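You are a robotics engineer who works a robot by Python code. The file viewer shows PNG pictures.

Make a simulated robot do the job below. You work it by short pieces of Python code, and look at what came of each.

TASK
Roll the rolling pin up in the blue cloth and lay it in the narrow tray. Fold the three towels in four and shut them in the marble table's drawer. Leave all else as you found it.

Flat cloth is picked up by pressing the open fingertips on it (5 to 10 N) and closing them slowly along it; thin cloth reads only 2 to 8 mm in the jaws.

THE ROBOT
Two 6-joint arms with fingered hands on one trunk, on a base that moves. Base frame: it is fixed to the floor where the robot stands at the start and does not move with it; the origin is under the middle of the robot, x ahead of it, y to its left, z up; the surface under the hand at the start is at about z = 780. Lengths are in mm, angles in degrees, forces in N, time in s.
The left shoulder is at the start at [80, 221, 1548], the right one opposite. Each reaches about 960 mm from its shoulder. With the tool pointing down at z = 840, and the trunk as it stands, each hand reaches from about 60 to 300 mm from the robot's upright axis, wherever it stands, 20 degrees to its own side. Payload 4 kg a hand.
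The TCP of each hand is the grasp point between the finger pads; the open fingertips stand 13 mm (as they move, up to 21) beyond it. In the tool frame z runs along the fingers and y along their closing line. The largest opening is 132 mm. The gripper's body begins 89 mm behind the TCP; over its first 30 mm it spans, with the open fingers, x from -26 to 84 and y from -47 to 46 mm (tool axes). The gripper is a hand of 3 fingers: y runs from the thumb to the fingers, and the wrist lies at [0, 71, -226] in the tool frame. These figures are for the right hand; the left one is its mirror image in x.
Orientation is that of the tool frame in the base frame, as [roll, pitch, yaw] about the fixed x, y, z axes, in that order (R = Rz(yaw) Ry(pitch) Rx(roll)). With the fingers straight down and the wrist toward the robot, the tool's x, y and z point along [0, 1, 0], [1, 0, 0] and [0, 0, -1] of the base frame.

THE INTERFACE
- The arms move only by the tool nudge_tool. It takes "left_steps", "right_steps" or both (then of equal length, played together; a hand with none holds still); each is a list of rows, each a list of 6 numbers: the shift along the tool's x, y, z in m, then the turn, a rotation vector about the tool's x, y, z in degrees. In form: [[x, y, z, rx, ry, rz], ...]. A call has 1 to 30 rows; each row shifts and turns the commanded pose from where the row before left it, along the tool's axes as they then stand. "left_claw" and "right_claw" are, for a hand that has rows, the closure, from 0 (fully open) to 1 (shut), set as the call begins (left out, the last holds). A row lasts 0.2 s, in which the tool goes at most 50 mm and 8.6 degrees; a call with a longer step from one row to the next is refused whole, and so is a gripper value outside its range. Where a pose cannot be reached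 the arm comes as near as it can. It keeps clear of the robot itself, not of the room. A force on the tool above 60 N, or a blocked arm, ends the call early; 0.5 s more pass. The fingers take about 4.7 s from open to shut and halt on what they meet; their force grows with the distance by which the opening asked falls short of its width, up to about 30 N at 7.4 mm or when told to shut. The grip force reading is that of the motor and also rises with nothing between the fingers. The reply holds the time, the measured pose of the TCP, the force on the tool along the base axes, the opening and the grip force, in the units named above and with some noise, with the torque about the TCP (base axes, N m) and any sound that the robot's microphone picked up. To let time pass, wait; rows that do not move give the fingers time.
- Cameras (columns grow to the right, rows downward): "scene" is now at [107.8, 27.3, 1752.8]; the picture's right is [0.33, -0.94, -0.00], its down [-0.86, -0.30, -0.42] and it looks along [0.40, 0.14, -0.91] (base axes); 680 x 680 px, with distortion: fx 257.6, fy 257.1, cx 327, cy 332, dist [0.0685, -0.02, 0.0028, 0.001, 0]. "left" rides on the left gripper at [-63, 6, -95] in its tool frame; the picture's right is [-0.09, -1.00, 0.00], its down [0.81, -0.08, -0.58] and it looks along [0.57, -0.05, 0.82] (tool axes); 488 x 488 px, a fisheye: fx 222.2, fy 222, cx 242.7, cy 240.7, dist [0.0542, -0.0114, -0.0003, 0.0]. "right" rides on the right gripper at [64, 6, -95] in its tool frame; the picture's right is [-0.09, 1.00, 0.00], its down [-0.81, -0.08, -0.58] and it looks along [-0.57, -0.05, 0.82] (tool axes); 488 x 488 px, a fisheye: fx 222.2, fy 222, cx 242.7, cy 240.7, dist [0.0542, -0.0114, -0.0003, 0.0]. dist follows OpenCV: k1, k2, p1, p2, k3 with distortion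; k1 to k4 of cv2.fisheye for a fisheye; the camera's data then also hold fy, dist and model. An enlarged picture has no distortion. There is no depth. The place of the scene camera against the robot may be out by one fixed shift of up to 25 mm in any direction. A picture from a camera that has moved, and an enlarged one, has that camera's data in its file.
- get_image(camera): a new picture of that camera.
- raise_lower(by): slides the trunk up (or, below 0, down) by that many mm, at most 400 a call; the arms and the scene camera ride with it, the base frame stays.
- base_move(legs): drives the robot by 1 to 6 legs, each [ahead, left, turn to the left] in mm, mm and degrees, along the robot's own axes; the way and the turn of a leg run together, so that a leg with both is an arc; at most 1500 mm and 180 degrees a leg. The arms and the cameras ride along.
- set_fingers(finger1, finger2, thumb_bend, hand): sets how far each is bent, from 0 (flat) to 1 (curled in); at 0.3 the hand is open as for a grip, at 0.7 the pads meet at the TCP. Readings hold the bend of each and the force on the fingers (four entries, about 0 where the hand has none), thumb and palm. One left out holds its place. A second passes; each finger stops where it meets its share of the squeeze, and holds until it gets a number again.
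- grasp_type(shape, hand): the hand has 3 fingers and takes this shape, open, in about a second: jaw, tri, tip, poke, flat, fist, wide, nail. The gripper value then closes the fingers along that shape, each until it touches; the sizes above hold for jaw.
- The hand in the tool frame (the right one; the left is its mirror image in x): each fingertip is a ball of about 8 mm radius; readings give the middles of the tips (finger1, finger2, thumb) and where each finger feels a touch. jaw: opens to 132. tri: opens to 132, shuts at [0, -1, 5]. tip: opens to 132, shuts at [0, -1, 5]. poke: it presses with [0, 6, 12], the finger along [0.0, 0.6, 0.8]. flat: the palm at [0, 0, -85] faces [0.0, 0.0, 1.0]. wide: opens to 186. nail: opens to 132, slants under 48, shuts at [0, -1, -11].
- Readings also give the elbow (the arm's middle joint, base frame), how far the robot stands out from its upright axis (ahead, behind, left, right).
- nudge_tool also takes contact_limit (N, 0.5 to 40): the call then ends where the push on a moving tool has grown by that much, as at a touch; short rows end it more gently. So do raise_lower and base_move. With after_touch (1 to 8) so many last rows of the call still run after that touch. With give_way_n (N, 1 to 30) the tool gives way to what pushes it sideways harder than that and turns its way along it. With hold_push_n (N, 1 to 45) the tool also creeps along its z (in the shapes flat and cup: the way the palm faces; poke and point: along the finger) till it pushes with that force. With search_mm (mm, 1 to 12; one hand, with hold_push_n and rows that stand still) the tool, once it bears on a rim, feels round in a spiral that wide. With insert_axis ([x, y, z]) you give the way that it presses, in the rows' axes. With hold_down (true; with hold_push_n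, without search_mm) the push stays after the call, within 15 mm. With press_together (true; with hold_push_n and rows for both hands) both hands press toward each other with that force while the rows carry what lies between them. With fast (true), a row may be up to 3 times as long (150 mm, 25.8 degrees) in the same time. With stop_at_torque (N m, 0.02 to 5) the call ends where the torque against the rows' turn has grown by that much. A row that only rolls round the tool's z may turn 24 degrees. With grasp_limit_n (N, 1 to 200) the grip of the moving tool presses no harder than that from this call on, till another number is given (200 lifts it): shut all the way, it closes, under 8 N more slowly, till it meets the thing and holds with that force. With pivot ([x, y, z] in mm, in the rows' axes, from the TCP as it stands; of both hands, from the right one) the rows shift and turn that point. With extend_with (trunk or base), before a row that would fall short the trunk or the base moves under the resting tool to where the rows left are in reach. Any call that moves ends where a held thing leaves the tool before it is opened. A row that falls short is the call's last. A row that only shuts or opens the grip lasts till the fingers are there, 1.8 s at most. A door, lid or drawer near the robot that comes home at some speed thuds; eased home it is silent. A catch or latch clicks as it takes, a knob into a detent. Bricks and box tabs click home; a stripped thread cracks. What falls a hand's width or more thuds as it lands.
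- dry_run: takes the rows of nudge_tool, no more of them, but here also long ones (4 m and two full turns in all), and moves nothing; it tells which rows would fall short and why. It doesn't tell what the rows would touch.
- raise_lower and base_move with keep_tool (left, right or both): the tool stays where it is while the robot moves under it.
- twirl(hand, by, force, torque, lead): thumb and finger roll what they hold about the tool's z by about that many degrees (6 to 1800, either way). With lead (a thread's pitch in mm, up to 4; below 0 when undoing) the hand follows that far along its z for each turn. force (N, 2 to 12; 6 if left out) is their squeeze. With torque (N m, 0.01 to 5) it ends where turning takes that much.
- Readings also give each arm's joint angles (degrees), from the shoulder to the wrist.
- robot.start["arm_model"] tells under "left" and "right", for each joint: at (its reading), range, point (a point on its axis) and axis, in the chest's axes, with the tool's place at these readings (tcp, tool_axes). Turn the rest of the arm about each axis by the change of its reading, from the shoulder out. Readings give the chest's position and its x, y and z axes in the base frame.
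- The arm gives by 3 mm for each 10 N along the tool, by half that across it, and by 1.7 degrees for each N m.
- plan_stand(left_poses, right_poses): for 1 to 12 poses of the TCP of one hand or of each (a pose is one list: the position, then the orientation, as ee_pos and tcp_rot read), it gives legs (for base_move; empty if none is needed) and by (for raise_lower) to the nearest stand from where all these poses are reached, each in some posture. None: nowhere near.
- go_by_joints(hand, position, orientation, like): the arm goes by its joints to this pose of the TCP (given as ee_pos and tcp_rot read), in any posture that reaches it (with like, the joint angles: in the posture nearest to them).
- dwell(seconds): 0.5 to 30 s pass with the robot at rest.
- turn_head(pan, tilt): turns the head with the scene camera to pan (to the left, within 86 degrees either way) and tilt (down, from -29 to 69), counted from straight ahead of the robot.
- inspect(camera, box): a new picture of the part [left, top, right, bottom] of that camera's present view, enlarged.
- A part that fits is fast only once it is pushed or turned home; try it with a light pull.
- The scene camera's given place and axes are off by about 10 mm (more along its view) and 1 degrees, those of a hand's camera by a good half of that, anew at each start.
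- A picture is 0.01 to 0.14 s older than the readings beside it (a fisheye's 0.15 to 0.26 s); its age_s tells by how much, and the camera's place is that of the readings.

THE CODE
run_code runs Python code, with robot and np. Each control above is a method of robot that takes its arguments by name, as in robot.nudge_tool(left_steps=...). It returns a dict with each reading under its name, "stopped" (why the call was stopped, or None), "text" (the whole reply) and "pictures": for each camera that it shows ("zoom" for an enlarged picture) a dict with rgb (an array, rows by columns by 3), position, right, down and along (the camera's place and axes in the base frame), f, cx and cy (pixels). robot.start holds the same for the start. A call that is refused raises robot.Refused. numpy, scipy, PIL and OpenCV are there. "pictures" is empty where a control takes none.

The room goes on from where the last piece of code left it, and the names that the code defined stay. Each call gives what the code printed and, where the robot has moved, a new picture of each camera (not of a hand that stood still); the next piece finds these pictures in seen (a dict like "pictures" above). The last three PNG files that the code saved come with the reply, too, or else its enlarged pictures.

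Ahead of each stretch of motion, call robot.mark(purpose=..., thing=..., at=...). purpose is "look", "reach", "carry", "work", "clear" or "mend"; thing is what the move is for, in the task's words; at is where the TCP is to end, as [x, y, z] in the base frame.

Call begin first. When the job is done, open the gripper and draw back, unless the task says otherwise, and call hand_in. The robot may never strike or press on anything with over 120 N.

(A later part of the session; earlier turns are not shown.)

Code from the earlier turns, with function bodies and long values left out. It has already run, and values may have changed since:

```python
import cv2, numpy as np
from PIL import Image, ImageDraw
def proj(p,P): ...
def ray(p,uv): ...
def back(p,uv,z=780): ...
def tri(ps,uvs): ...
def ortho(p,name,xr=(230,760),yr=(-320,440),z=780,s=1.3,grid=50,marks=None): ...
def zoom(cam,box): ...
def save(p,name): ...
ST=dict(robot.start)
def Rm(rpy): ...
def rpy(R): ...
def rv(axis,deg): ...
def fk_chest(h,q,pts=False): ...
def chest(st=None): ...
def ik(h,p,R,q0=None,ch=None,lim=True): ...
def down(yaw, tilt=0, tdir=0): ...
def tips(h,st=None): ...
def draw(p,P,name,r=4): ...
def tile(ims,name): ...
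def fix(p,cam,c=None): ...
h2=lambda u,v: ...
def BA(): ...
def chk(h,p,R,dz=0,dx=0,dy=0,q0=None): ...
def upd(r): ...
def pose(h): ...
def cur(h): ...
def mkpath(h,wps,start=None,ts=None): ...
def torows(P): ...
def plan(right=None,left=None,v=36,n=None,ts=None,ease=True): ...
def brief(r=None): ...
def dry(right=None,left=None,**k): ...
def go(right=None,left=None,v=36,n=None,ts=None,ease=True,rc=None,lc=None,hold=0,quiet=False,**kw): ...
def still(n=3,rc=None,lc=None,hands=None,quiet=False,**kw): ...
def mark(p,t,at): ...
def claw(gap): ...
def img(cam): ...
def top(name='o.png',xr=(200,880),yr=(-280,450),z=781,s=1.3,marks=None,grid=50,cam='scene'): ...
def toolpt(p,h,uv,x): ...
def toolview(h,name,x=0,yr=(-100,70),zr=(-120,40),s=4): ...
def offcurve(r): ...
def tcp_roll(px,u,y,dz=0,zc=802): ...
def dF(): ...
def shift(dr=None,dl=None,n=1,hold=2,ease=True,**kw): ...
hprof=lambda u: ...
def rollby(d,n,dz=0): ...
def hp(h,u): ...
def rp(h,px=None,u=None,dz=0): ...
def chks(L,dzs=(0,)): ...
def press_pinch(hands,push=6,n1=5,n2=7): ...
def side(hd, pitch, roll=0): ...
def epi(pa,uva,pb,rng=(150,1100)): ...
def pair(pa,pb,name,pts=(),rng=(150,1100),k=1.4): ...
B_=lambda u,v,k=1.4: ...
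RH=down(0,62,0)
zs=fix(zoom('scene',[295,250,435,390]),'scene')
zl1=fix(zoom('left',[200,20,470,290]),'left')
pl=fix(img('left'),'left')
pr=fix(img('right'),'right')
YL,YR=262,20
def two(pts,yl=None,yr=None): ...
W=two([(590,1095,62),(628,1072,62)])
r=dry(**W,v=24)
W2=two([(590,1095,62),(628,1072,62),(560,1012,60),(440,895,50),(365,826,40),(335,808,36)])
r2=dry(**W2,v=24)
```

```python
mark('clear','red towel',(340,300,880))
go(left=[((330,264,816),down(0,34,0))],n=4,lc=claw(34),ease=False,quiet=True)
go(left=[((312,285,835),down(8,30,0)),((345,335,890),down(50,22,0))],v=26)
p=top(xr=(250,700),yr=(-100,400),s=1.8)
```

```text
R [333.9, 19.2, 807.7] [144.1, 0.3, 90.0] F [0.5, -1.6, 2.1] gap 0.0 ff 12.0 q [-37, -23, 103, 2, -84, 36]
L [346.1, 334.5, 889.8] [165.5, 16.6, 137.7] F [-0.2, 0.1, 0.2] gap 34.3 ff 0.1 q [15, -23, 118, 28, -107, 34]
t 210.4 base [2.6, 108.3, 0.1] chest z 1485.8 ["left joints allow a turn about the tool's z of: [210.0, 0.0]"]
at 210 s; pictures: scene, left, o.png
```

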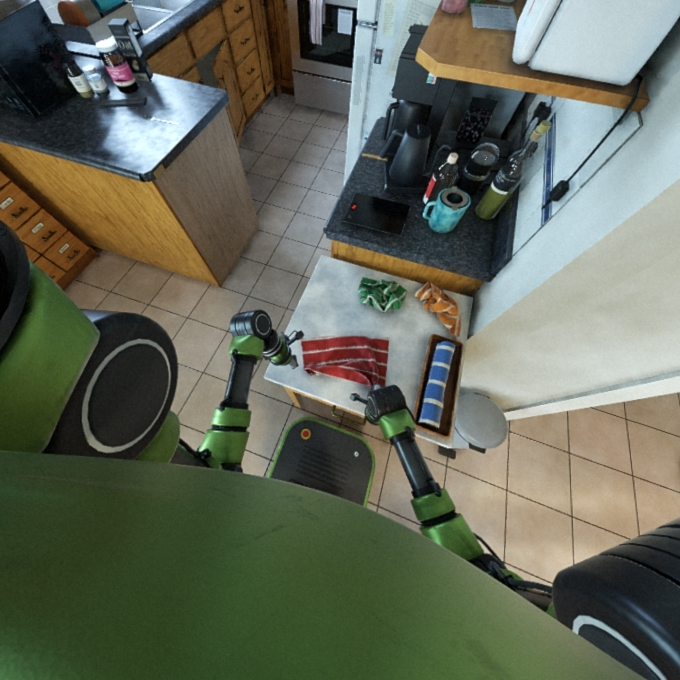

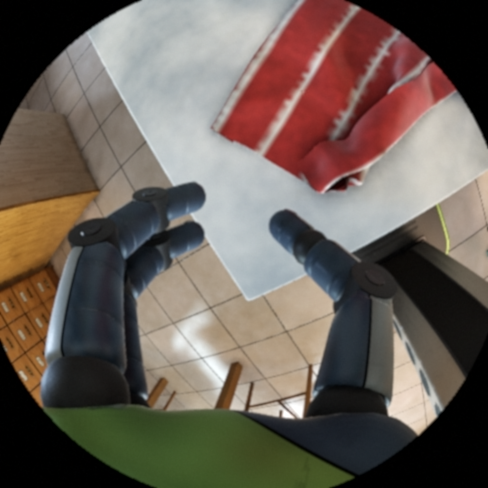

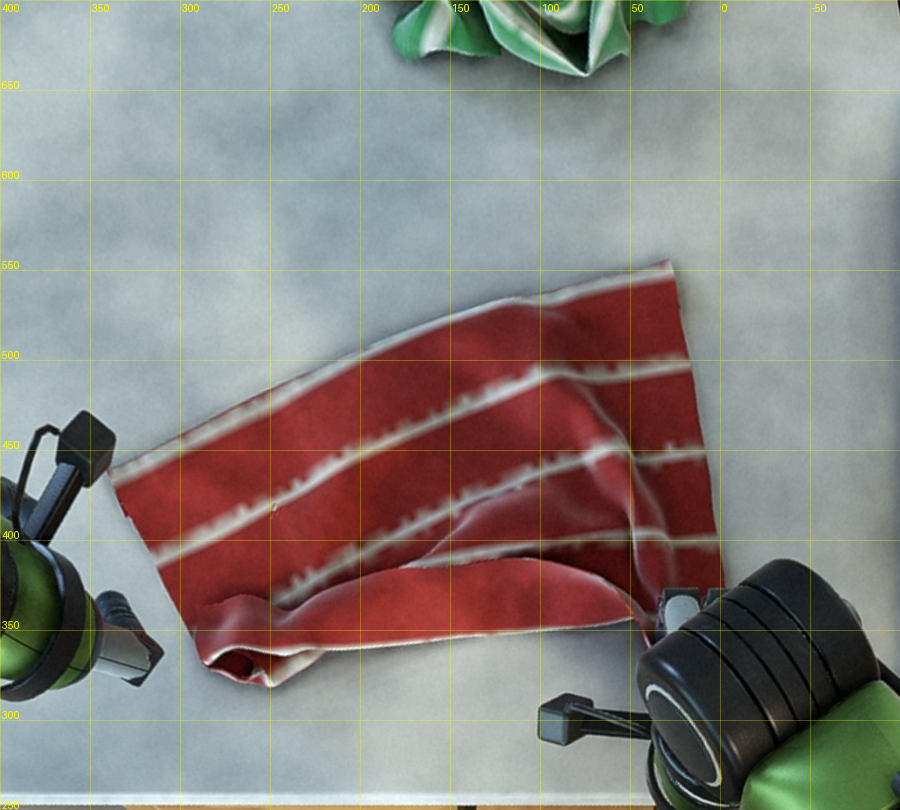

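```python
chks({'L27':('left',(423,307,794),down(27)),'L27h':('left',(423,307,830),down(27,3,0)),'R10':('right',(521,45,794),down(10)),'R10h':('right',(521,45,830),down(10,4,0)),
'endL':('left',(500,290,803),down(0,5,0)),'endR':('right',(500,0,803),down(0,5,0))},(0,20))
```

```text
0 L27 [   1.    6.   73.   18. -115.   28.] 3
0 L27h [   1.    2.   83.   18. -115.   30.] 22
0 R10 [ -18.   36.   28.    6. -103.    8.] 0
0 R10h [ -19.   26.   52.    5. -114.   10.] 0
0 endL [  -5.   17.   61.    3. -113.    5.] 0
0 endR [ -13.   19.   58.    8. -111.   14.] 0
20 L27 [   1.    8.   68.   17. -112.   27.] 0
20 L27h [   1.    3.   79.   18. -115.   28.] 7
20 R10 [-18.  42.  12.   5. -93.   7.] 5
20 R10h [ -19.   28.   46.    5. -110.    9.] 0
20 endL [  -5.   19.   55.    3. -109.    5.] 0
20 endR [ -13.   21.   52.    8. -107.   13.] 0
at 210 s; pictures: none, as the robot has not moved
```

```python
mark('clear','red towel',(330,10,850))
go(right=[((330,18,815),down(0,34,0))],n=4,rc=claw(32),ease=False,quiet=True)
mark('reach','red towel',(521,45,830))
W=dict(right=[((315,5,850),down(0,28,0)),((430,20,875),down(4,18,0)),((521,45,828),down(10,4,0))],left=[((355,333,888),down(48,21,0)),((395,320,865),down(43,14,0)),((423,307,828),down(38,6,0))],v=28,ts=[.2,.6,1])
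r=dry(**W)
if 'every row' in r['text']: go(**W,lc=claw(32),rc=claw(32))
pl=fix(img('left'),'left');pr=fix(img('right'),'right')
ortho(pl,'a.png',xr=(320,500),yr=(220,380),z=782,s=4,grid=20);ortho(pr,'b.png',xr=(440,600),yr=(-20,140),z=782,s=4,grid=20)
```

```text
12 rows: right hand would fall short: row 7, 8, 9, 10 (row 7: joint 5 at its end (1 is at the shoulder); short by 22.0 mm and 2.0 degrees; another posture of the arm reaches the last pose; with extend_with the robot looks for a place from which the rows are in reach)
left fingertips at the last pose, as now bent (base frame): [[451.0, 314.0, 826.0], [436.0, 332.0, 824.0], [404.0, 292.0, 822.0]]
right fingertips at the last pose, as now bent (base frame): [[543.0, 62.0, 824.0], [547.0, 38.0, 825.0], [497.0, 41.0, 822.0]]
at 212 s; pictures: scene, right, a.png, b.png
```

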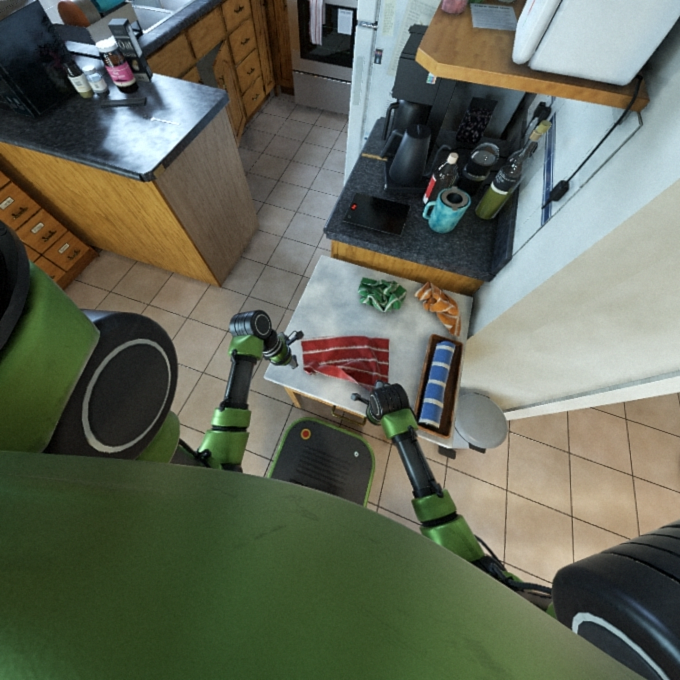

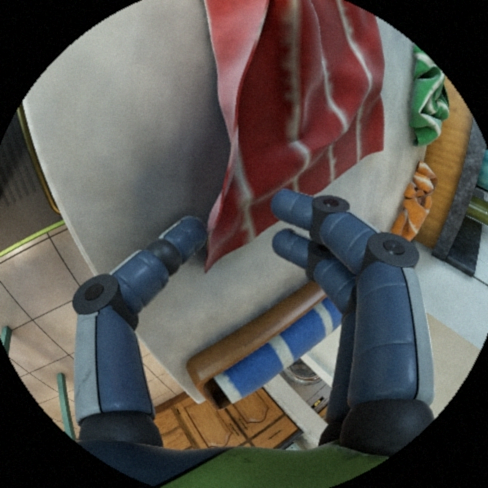

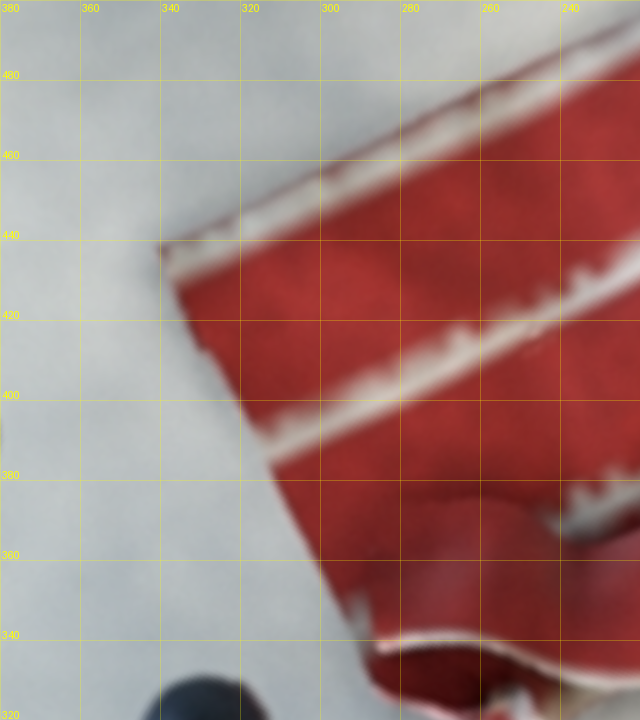

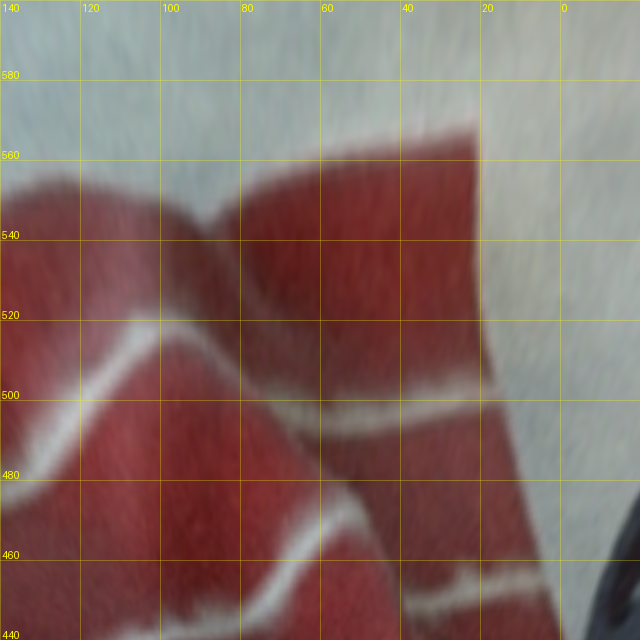

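```python
W=dict(right=[((312,2,848),down(0,30,0)),((430,20,862),down(4,23,0)),((500,40,838),down(9,12,0)),((521,45,820),down(10,4,0))],left=[((355,333,888),down(48,21,0)),((390,322,865),down(43,15,0)),((415,311,838),down(39,10,0)),((423,307,820),down(38,5,0))],v=28,ts=[.2,.55,.82,1])
r=dry(**W)
if 'every row' in r['text']: go(**W,lc=claw(32),rc=claw(32))
pl=fix(img('left'),'left');pr=fix(img('right'),'right')
def tipmarks(h,p,R,gap):
    g=gap/2+8;return [tuple((np.array(p)+R@np.array(t))[:2]) for t in([12,g,5],[-12,g,5],[0,-g,4])]
ortho(pl,'a.png',xr=(340,500),yr=(220,380),z=782,s=4,grid=20,marks=tipmarks('left',(423,307,794),down(38),32));ortho(pr,'b.png',xr=(440,600),yr=(-20,140),z=782,s=4,grid=20,marks=tipmarks('right',(521,45,794),down(10),32))
p=top(xr=(250,700),yr=(-100,400),s=1.8)
```

```text
13 rows: every row is in reach
left fingertips at the last pose, as now bent (base frame): [[451.0, 314.0, 817.0], [436.0, 332.0, 816.0], [403.0, 292.0, 814.0]]
right fingertips at the last pose, as now bent (base frame): [[543.0, 61.0, 816.0], [547.0, 38.0, 817.0], [497.0, 41.0, 814.0]]
R [520.7, 45.9, 820.5] [176.4, 0.8, 99.9] F [-0.4, -0.7, 0.3] gap 33.9 ff 0.0 q [-19, 26, 52, 5, -113, 10]
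L [424.1, 308.2, 819.8] [176.1, 2.7, 128.1] F [-1.1, 0.2, -0.3] gap 32.9 ff 0.1 q [3, 0, 86, 24, -114, 38]
t 214.7 base [2.6, 108.3, 0.1] chest z 1485.8 ["left joints allow a turn about the tool's z of: [0.0, -130.0]", "right joints allow a turn about the tool's z of: [160.0, -180.0]"]
at 215 s; pictures: scene, right, left, a.png, b.png, o.png
```

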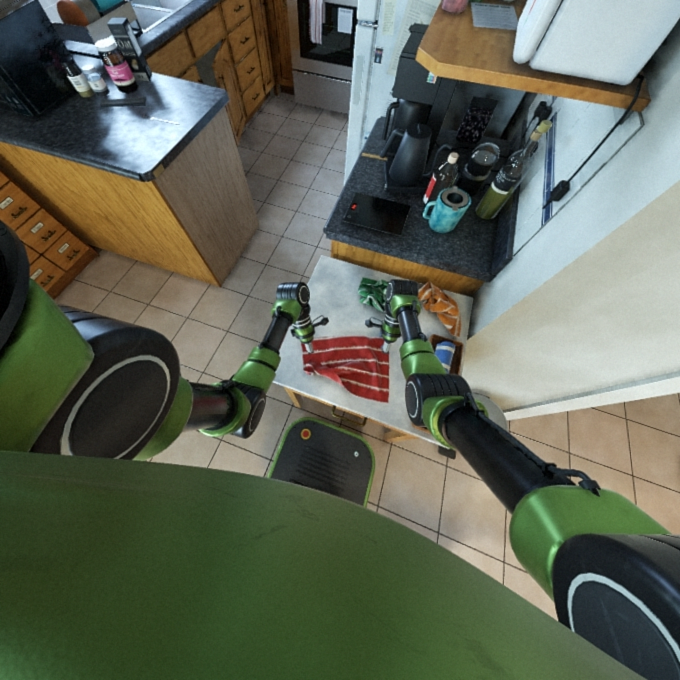

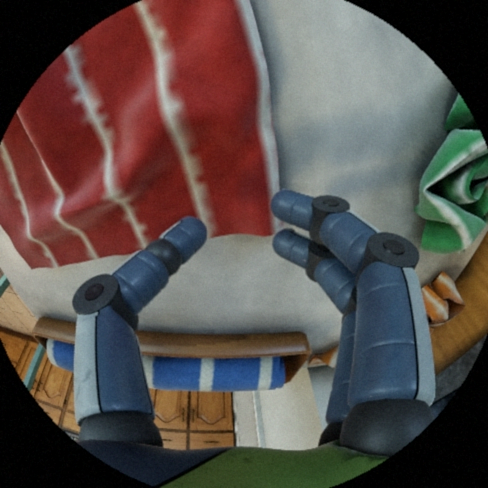

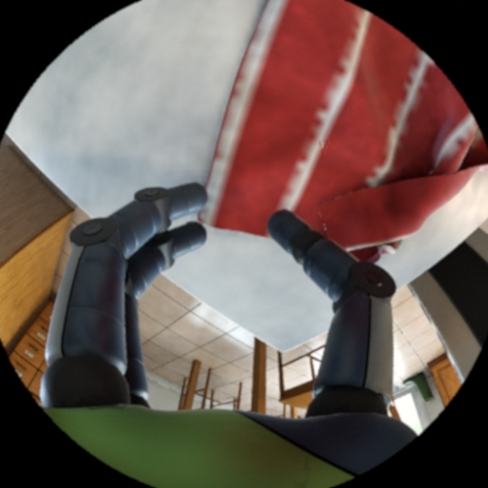

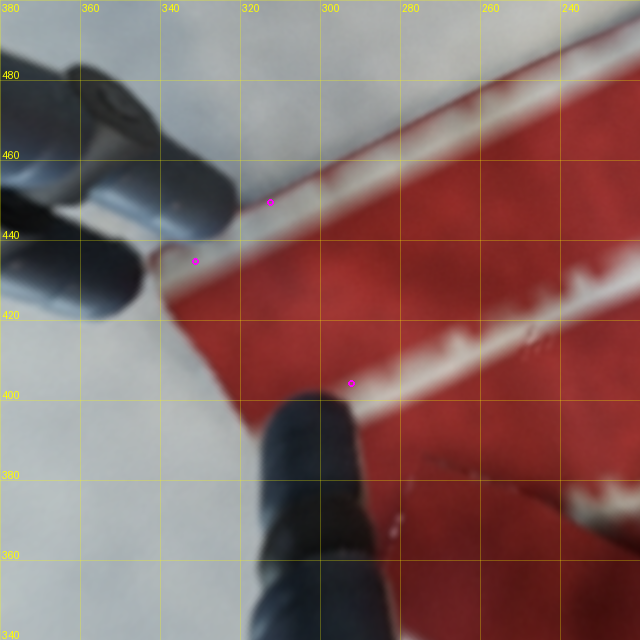

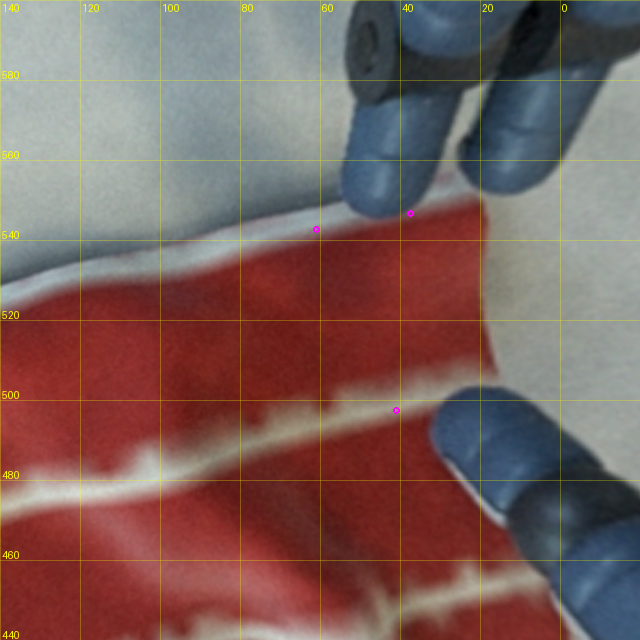

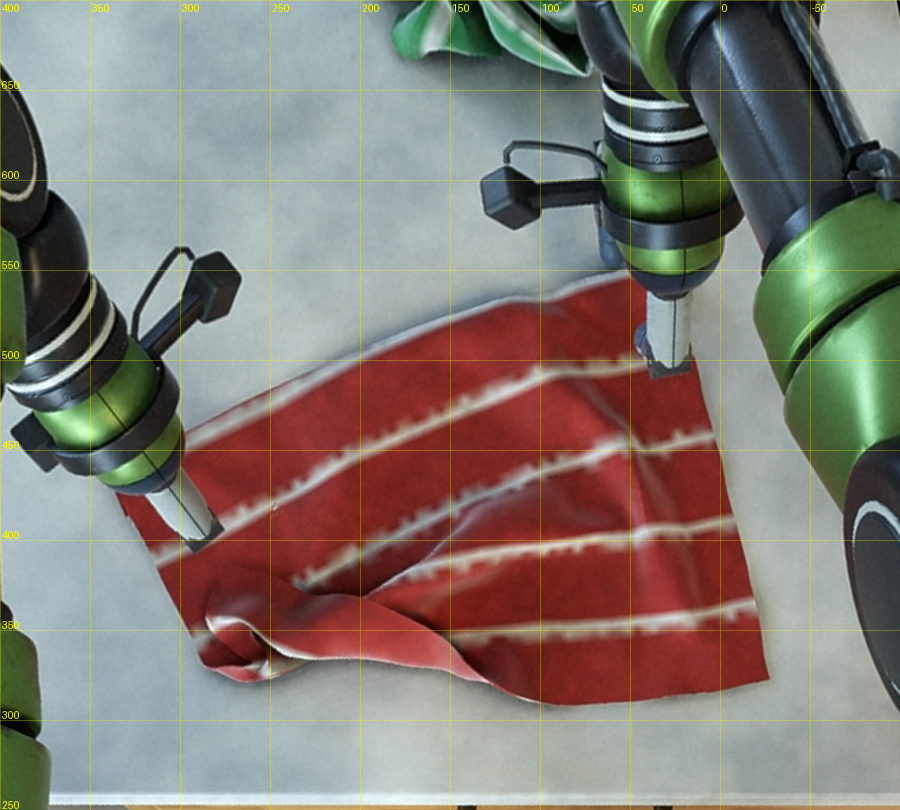

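```python
mark('reach','red towel',(521,47,795))
go(right=[((521,47,800),down(10))],left=[((421,305,800),down(37,0.5,0))],n=3,quiet=True)
still(5,hands=['left','right'],hold_push_n=7,quiet=True);print(tips('left'),tips('right'))
still(8,lc=1,rc=1,hold_push_n=7,grasp_limit_n=12);print(ST['left_fingertips'],ST['right_fingertips'])
tile([Image.fromarray(zoom(h,[150,120,330,300])['rgb']) for h in('left','right')],'a.png')
```

```text
[[447.7 310.  791.5]
 [432.8 328.7 790.9]
 [401.7 290.3 792.1]] [[539.7  62.4 790.8]
 [542.7  38.7 791. ]
 [501.   43.9 791.2]]
R [521.9, 46.5, 796.3] [179.6, 0.0, 100.0] F [-0.4, -0.3, 7.3] gap 0.0 ff 11.3 q [-18, 33, 34, 6, -106, 8]
L [421.6, 304.5, 796.2] [179.5, 0.7, 127.2] F [-1.3, 0.5, 6.9] gap 0.0 ff 12.3 q [3, 4, 77, 24, -113, 37]
t 221.9 base [2.6, 108.3, 0.1] chest z 1485.9 ["left joints allow a turn about the tool's z of: [10.0, -130.0]", "right joints allow a turn about the tool's z of: [160.0, -180.0]"]
[[-12.4, 6.6, 5.6], [11.3, 7.9, 5.8], [0.6, -7.4, 4.8]] [[11.6, 6.8, 6.0], [-12.2, 8.3, 5.2], [0.4, -6.7, 5.0]]
at 222 s; pictures: scene, right, left, a.png
```

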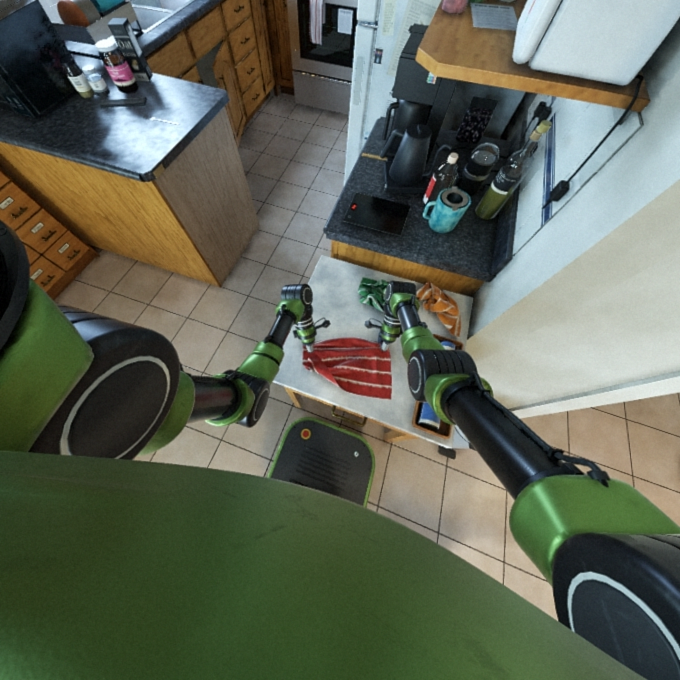

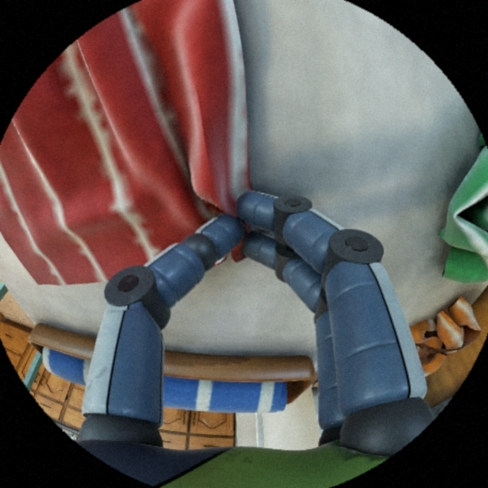

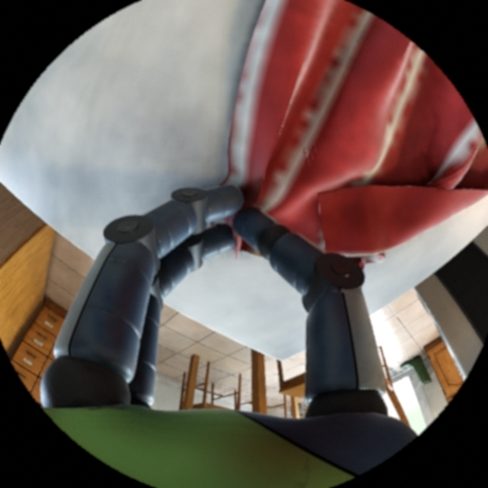

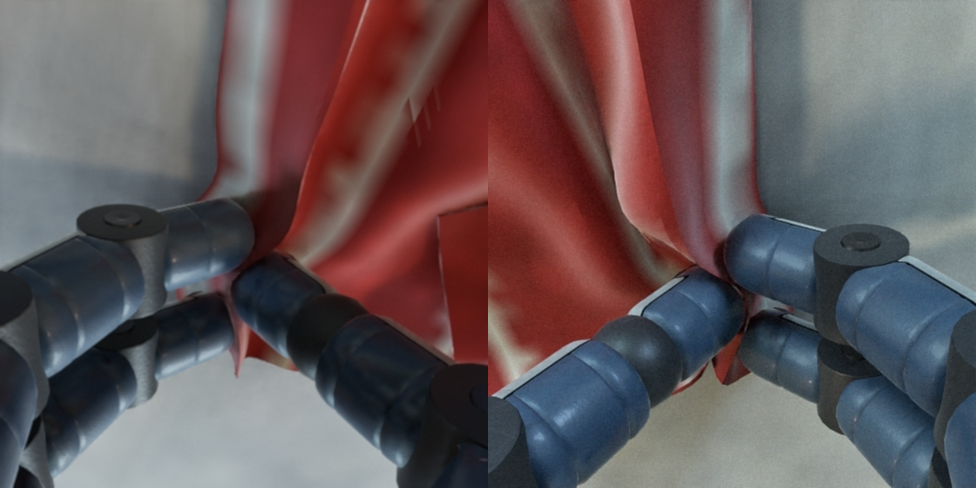

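```python
YL,YR=285,6
mark('work','red towel',(540,YR,1055))
W=dict(left=[((425,304,830),down(36,10,5)),((470,296,930),down(18,36,0)),((545,YL,1055),down(0,56,0))],right=[((518,45,830),down(9,9,5)),((510,28,930),down(4,36,0)),((545,YR,1055),down(0,56,0))],v=26,ts=[.15,.55,1])
r=dry(**W)
if 'every row' in r['text']: go(**W,hold=4)
zs=fix(zoom('scene',[295,250,435,390]),'scene');save(zs,'a.png')
pl=fix(img('left'),'left');pr=fix(img('right'),'right')
tile([Image.fromarray(pl['rgb']).resize((976,976),Image.LANCZOS),Image.fromarray(pr['rgb']).resize((976,976),Image.LANCZOS)],'b.png')
```

```text
17 rows: every row is in reach
left fingertips at the last pose, as now bent (base frame): [[553.0, 272.0, 1054.0], [553.0, 296.0, 1055.0], [545.0, 284.0, 1044.0]]
right fingertips at the last pose, as now bent (base frame): [[554.0, 18.0, 1055.0], [555.0, -6.0, 1055.0], [546.0, 6.0, 1044.0]]
R [545.3, 6.0, 1052.3] [124.2, 0.0, 90.0] F [0.6, -1.7, 2.7] gap 0.0 ff 11.5 q [-20, -3, 121, -6, -103, 19]
L [544.9, 283.8, 1052.0] [124.2, 0.0, 89.7] F [1.0, 0.0, 1.2] gap 0.0 ff 12.1 q [-8, -6, 124, -2, -102, 7]
t 226.7 base [2.6, 108.3, 0.1] chest z 1485.8 ["left joints allow a turn about the tool's z of: [180.0, -160.0]", "right joints allow a turn about the tool's z of: [140.0, -190.0]"]
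at 228 s; pictures: scene, right, left, a.png, b.png
```

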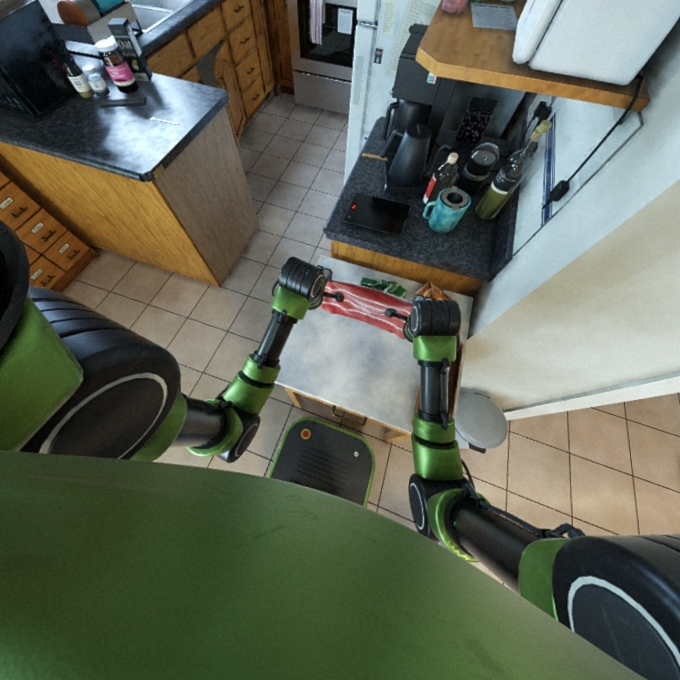

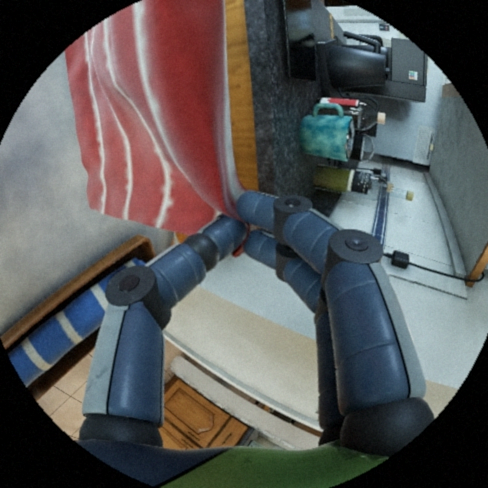

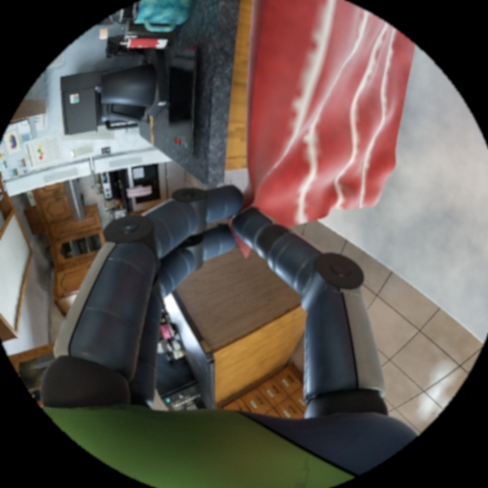

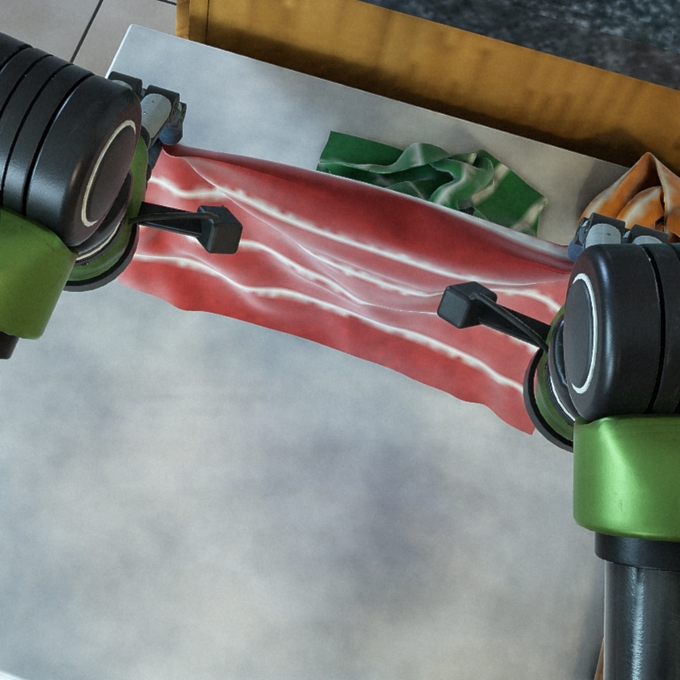

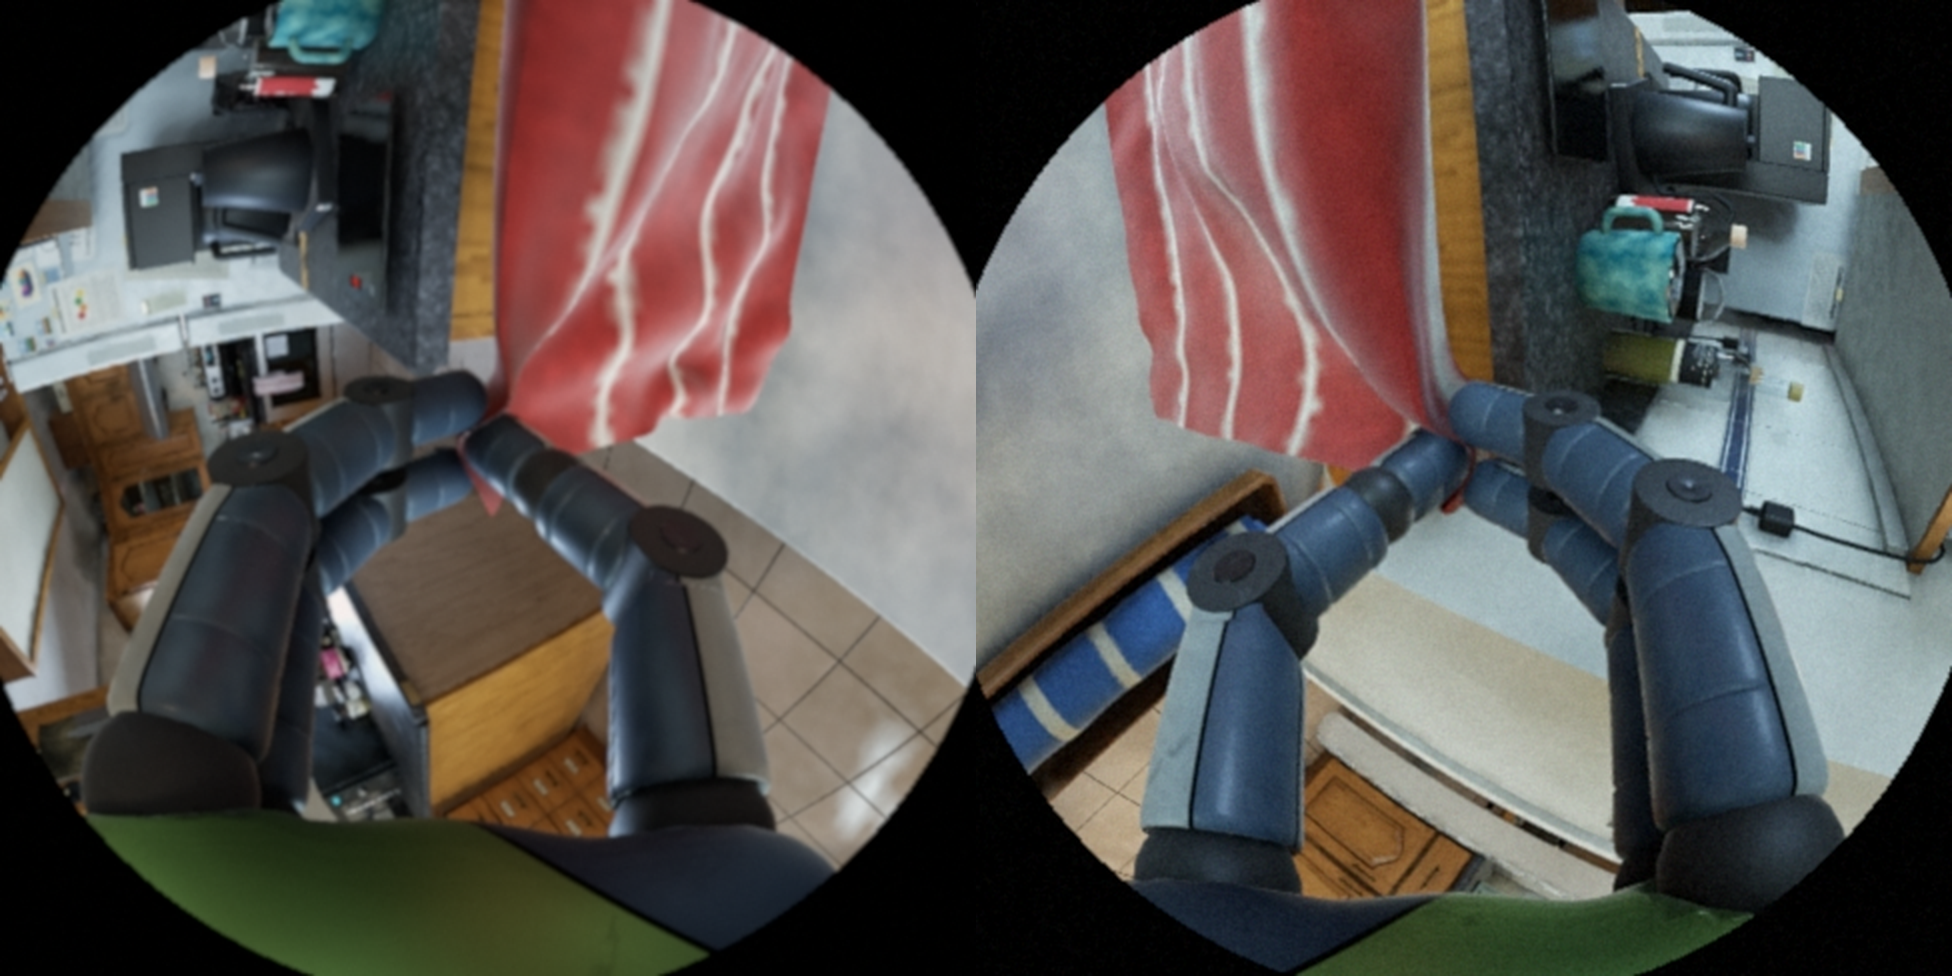

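```python
print('BR',tri([zs,pr],[(533,434),h2(1157-976,415)]))
YL,YR=287,3
mark('work','red towel',(470,YR,835))
W=two([(552,1015,55),(505,968,50),(430,902,42),(382,866,36)]);r=dry(**W,v=22)
if 'every row' in r['text']: go(**W,v=22)
p=top(xr=(250,700),yr=(-100,400),s=1.8)
```

```text
BR (array([540.6, -16.9, 838.2]), [1.8, 1.8])
15 rows: every row is in reach
left fingertips at the last pose, as now bent (base frame): [[389.0, 275.0, 865.0], [390.0, 299.0, 866.0], [379.0, 287.0, 859.0]]
right fingertips at the last pose, as now bent (base frame): [[391.0, 15.0, 865.0], [392.0, -9.0, 866.0], [380.0, 3.0, 860.0]]
R [381.1, 2.6, 866.3] [144.0, 0.1, 90.2] F [0.6, -0.7, 2.0] gap 0.0 ff 11.9 q [-27, -20, 111, 2, -95, 27]
L [381.2, 287.1, 866.2] [144.0, -0.2, 89.8] F [0.1, -1.9, 0.8] gap 0.0 ff 11.9 q [-11, -23, 114, 1, -94, 10]
t 233.1 base [2.6, 108.3, 0.1] chest z 1485.8 ["left joints allow a turn about the tool's z of: [190.0, -150.0]", "right joints allow a turn about the tool's z of: [130.0, -210.0]"]
at 233 s; pictures: scene, right, left, o.png
```

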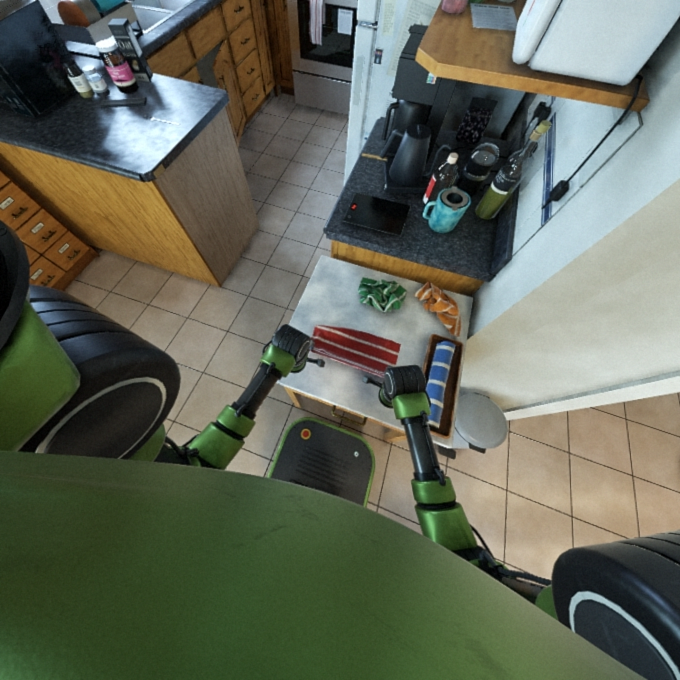

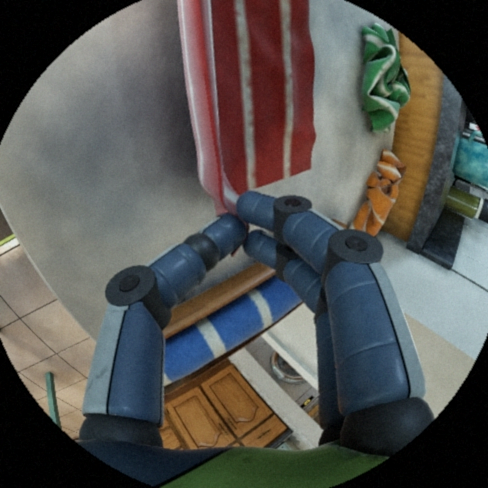

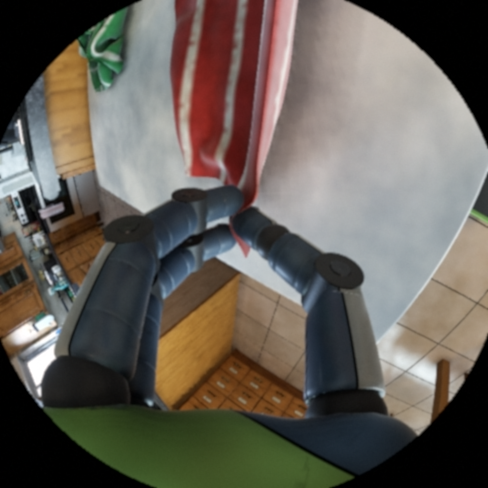

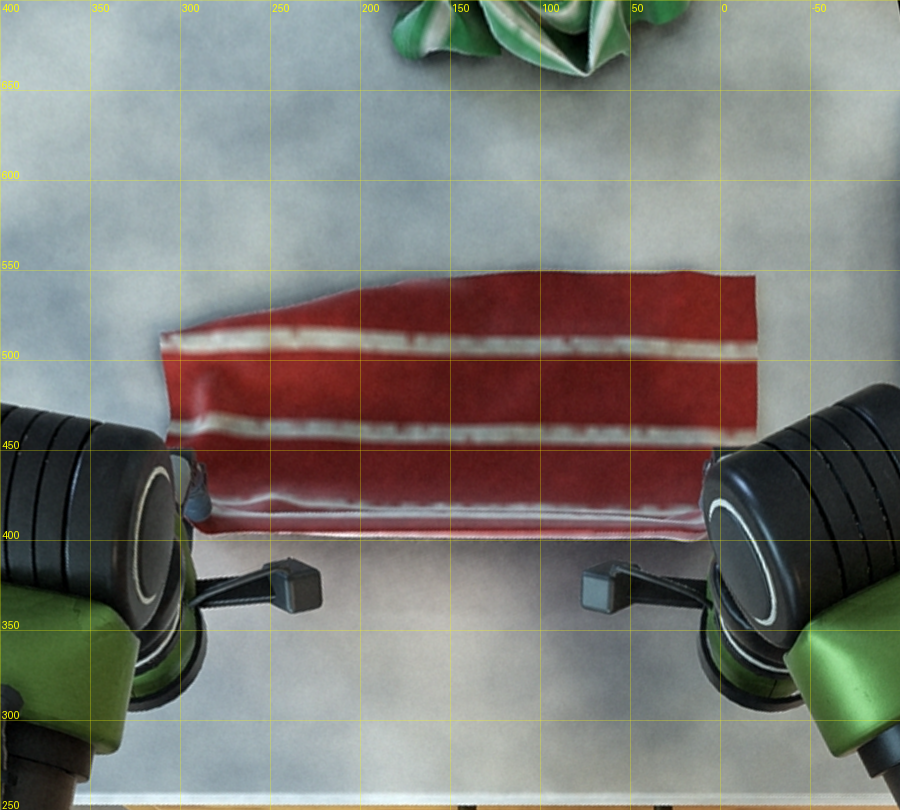

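```python
mark('mend','red towel',(382,YR,866))
YL,YR=286.5,3.5
go(**two([(470,950,48),(570,1012,55),(615,1012,55)]),v=26,hold=2,quiet=True)
go(**two([(590,998,55),(505,976,51),(440,928,44),(380,866,36)]),v=22)
p=top(xr=(250,700),yr=(-100,400),s=1.8)
```

```text
R [380.3, 3.5, 864.8] [143.6, 0.0, 89.8] F [0.6, -0.6, 2.2] gap 0.0 ff 12.1 q [-28, -20, 111, 2, -94, 28]
L [379.5, 286.8, 865.6] [143.7, -0.2, 90.1] F [0.2, -1.1, 0.7] gap 0.0 ff 11.9 q [-11, -24, 114, 1, -94, 11]
t 240.2 base [2.6, 108.3, 0.1] chest z 1485.8 ["left joints allow a turn about the tool's z of: [190.0, -150.0]", "right joints allow a turn about the tool's z of: [130.0, -210.0]"]
at 240 s; pictures: scene, o.png
```

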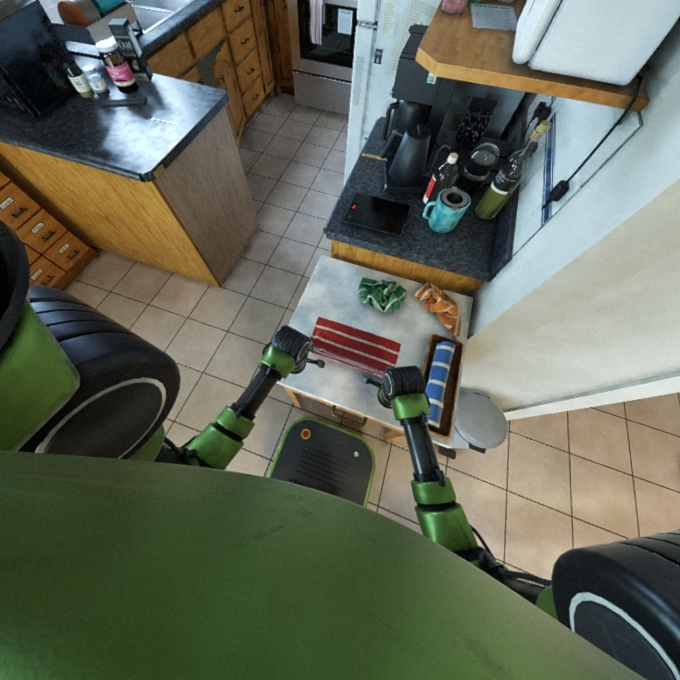

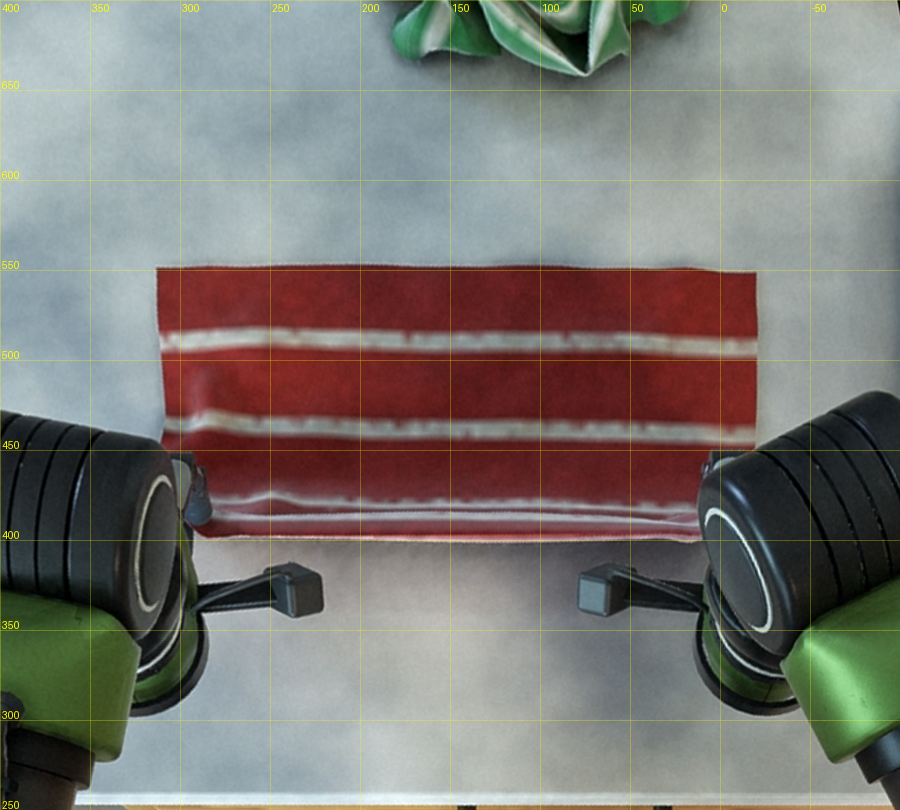

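```python
mark('work','red towel',(516,5,806))
YL,YR=288,5
W=two([(430,872,30),(482,846,21),(515,807,11)]);r=dry(**W,v=16)
if 'every row' in r['text']: go(**W,v=16)
p=top(xr=(350,650),yr=(-60,360),s=2.2,grid=20)
```

```text
13 rows: every row is in reach
left fingertips at the last pose, as now bent (base frame): [[521.0, 276.0, 803.0], [523.0, 300.0, 803.0], [510.0, 288.0, 802.0]]
right fingertips at the last pose, as now bent (base frame): [[523.0, 17.0, 802.0], [524.0, -7.0, 803.0], [511.0, 5.0, 802.0]]
R [514.6, 5.1, 807.6] [169.1, 0.3, 90.1] F [-0.3, 0.3, 1.5] gap 0.0 ff 12.3 q [-14, 16, 64, 7, -109, 15]
L [514.7, 288.0, 806.9] [169.2, 0.2, 90.2] F [-0.9, -1.0, 0.8] gap 0.0 ff 11.9 q [-5, 14, 67, 3, -110, 5]
t 243.2 base [2.6, 108.3, 0.1] chest z 1485.9 ["left joints allow a turn about the tool's z of: [180.0, -170.0]", "right joints allow a turn about the tool's z of: [160.0, -190.0]"]
at 243 s; pictures: scene, right, left, o.png
```

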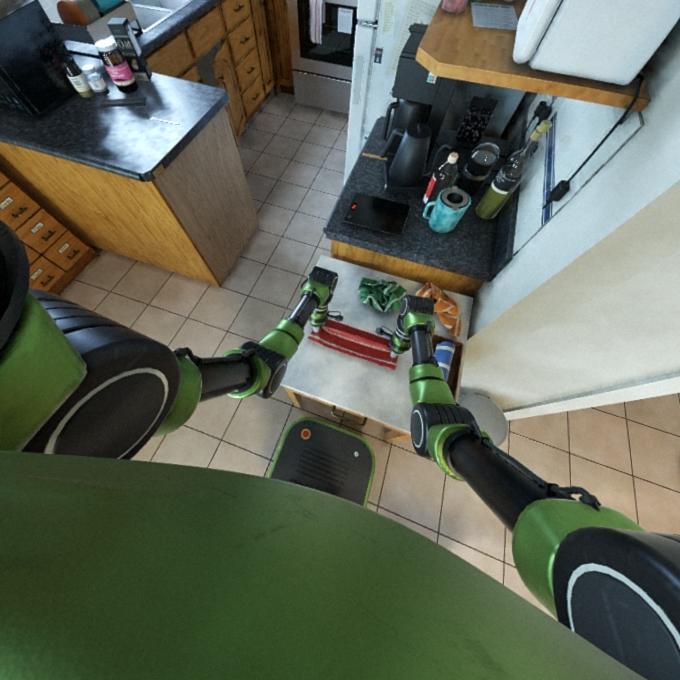

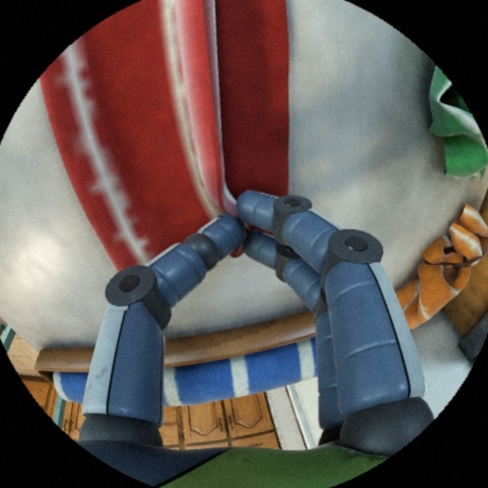

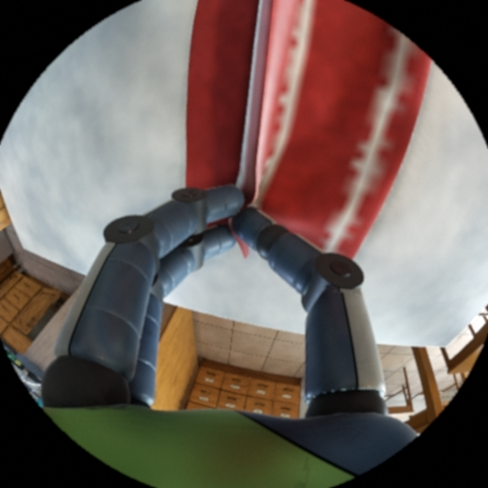

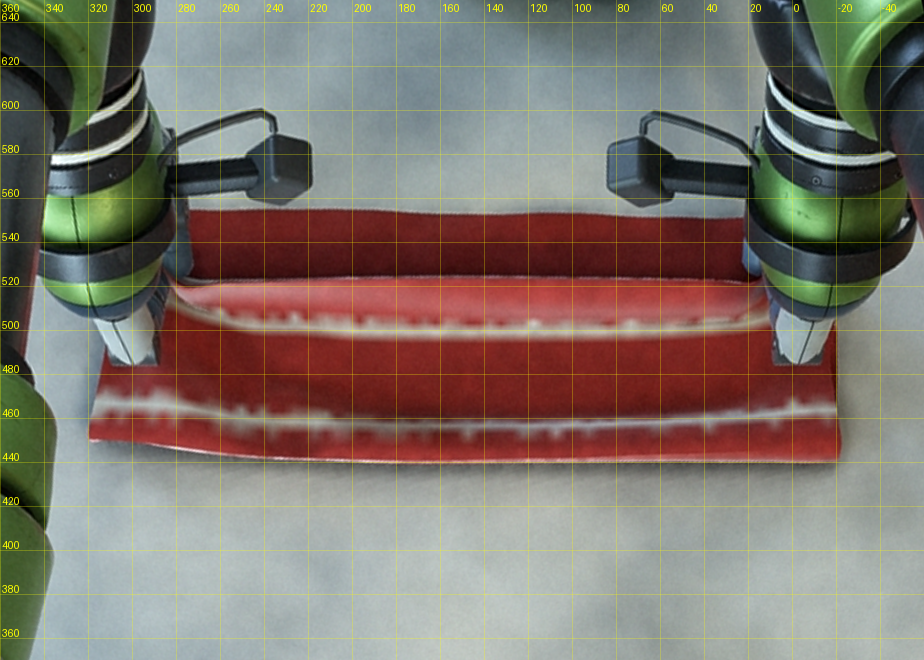

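```python
mark('clear','red towel',(500,5,880))
go(**two([(521,811,11)]),n=4,ease=False,lc=claw(30),rc=claw(30),quiet=True)
W=dict(right=[((524,3,835),down(0,14,0)),((510,-20,885),down(-35,20,0))],left=[((524,290,835),down(0,14,0)),((510,315,885),down(35,20,0))],v=24)
r=dry(**W)
if 'every row' in r['text']: go(**W)
p=top(xr=(350,650),yr=(-60,360),s=2.2,grid=20)
```

```text
12 rows: every row is in reach
left fingertips at the last pose, as now bent (base frame): [[536.0, 318.0, 889.0], [523.0, 338.0, 885.0], [493.0, 301.0, 874.0]]
right fingertips at the last pose, as now bent (base frame): [[535.0, -23.0, 890.0], [523.0, -43.0, 885.0], [492.0, -5.0, 875.0]]
R [509.6, -19.6, 885.1] [163.1, -11.5, 56.8] F [0.6, -1.1, 1.2] gap 31.5 ff 0.0 q [-7, 4, 93, 24, -106, 43]
L [510.4, 314.6, 885.5] [163.0, 10.9, 122.8] F [-0.3, 0.9, 0.4] gap 31.1 ff 0.0 q [3, 4, 93, 22, -111, 33]
t 247.2 base [2.6, 108.3, 0.1] chest z 1485.8 ["left joints allow a turn about the tool's z of: [10.0, -140.0]", "right joints allow a turn about the tool's z of: [120.0, -30.0]"]
at 247 s; pictures: scene, right, left, o.png
```

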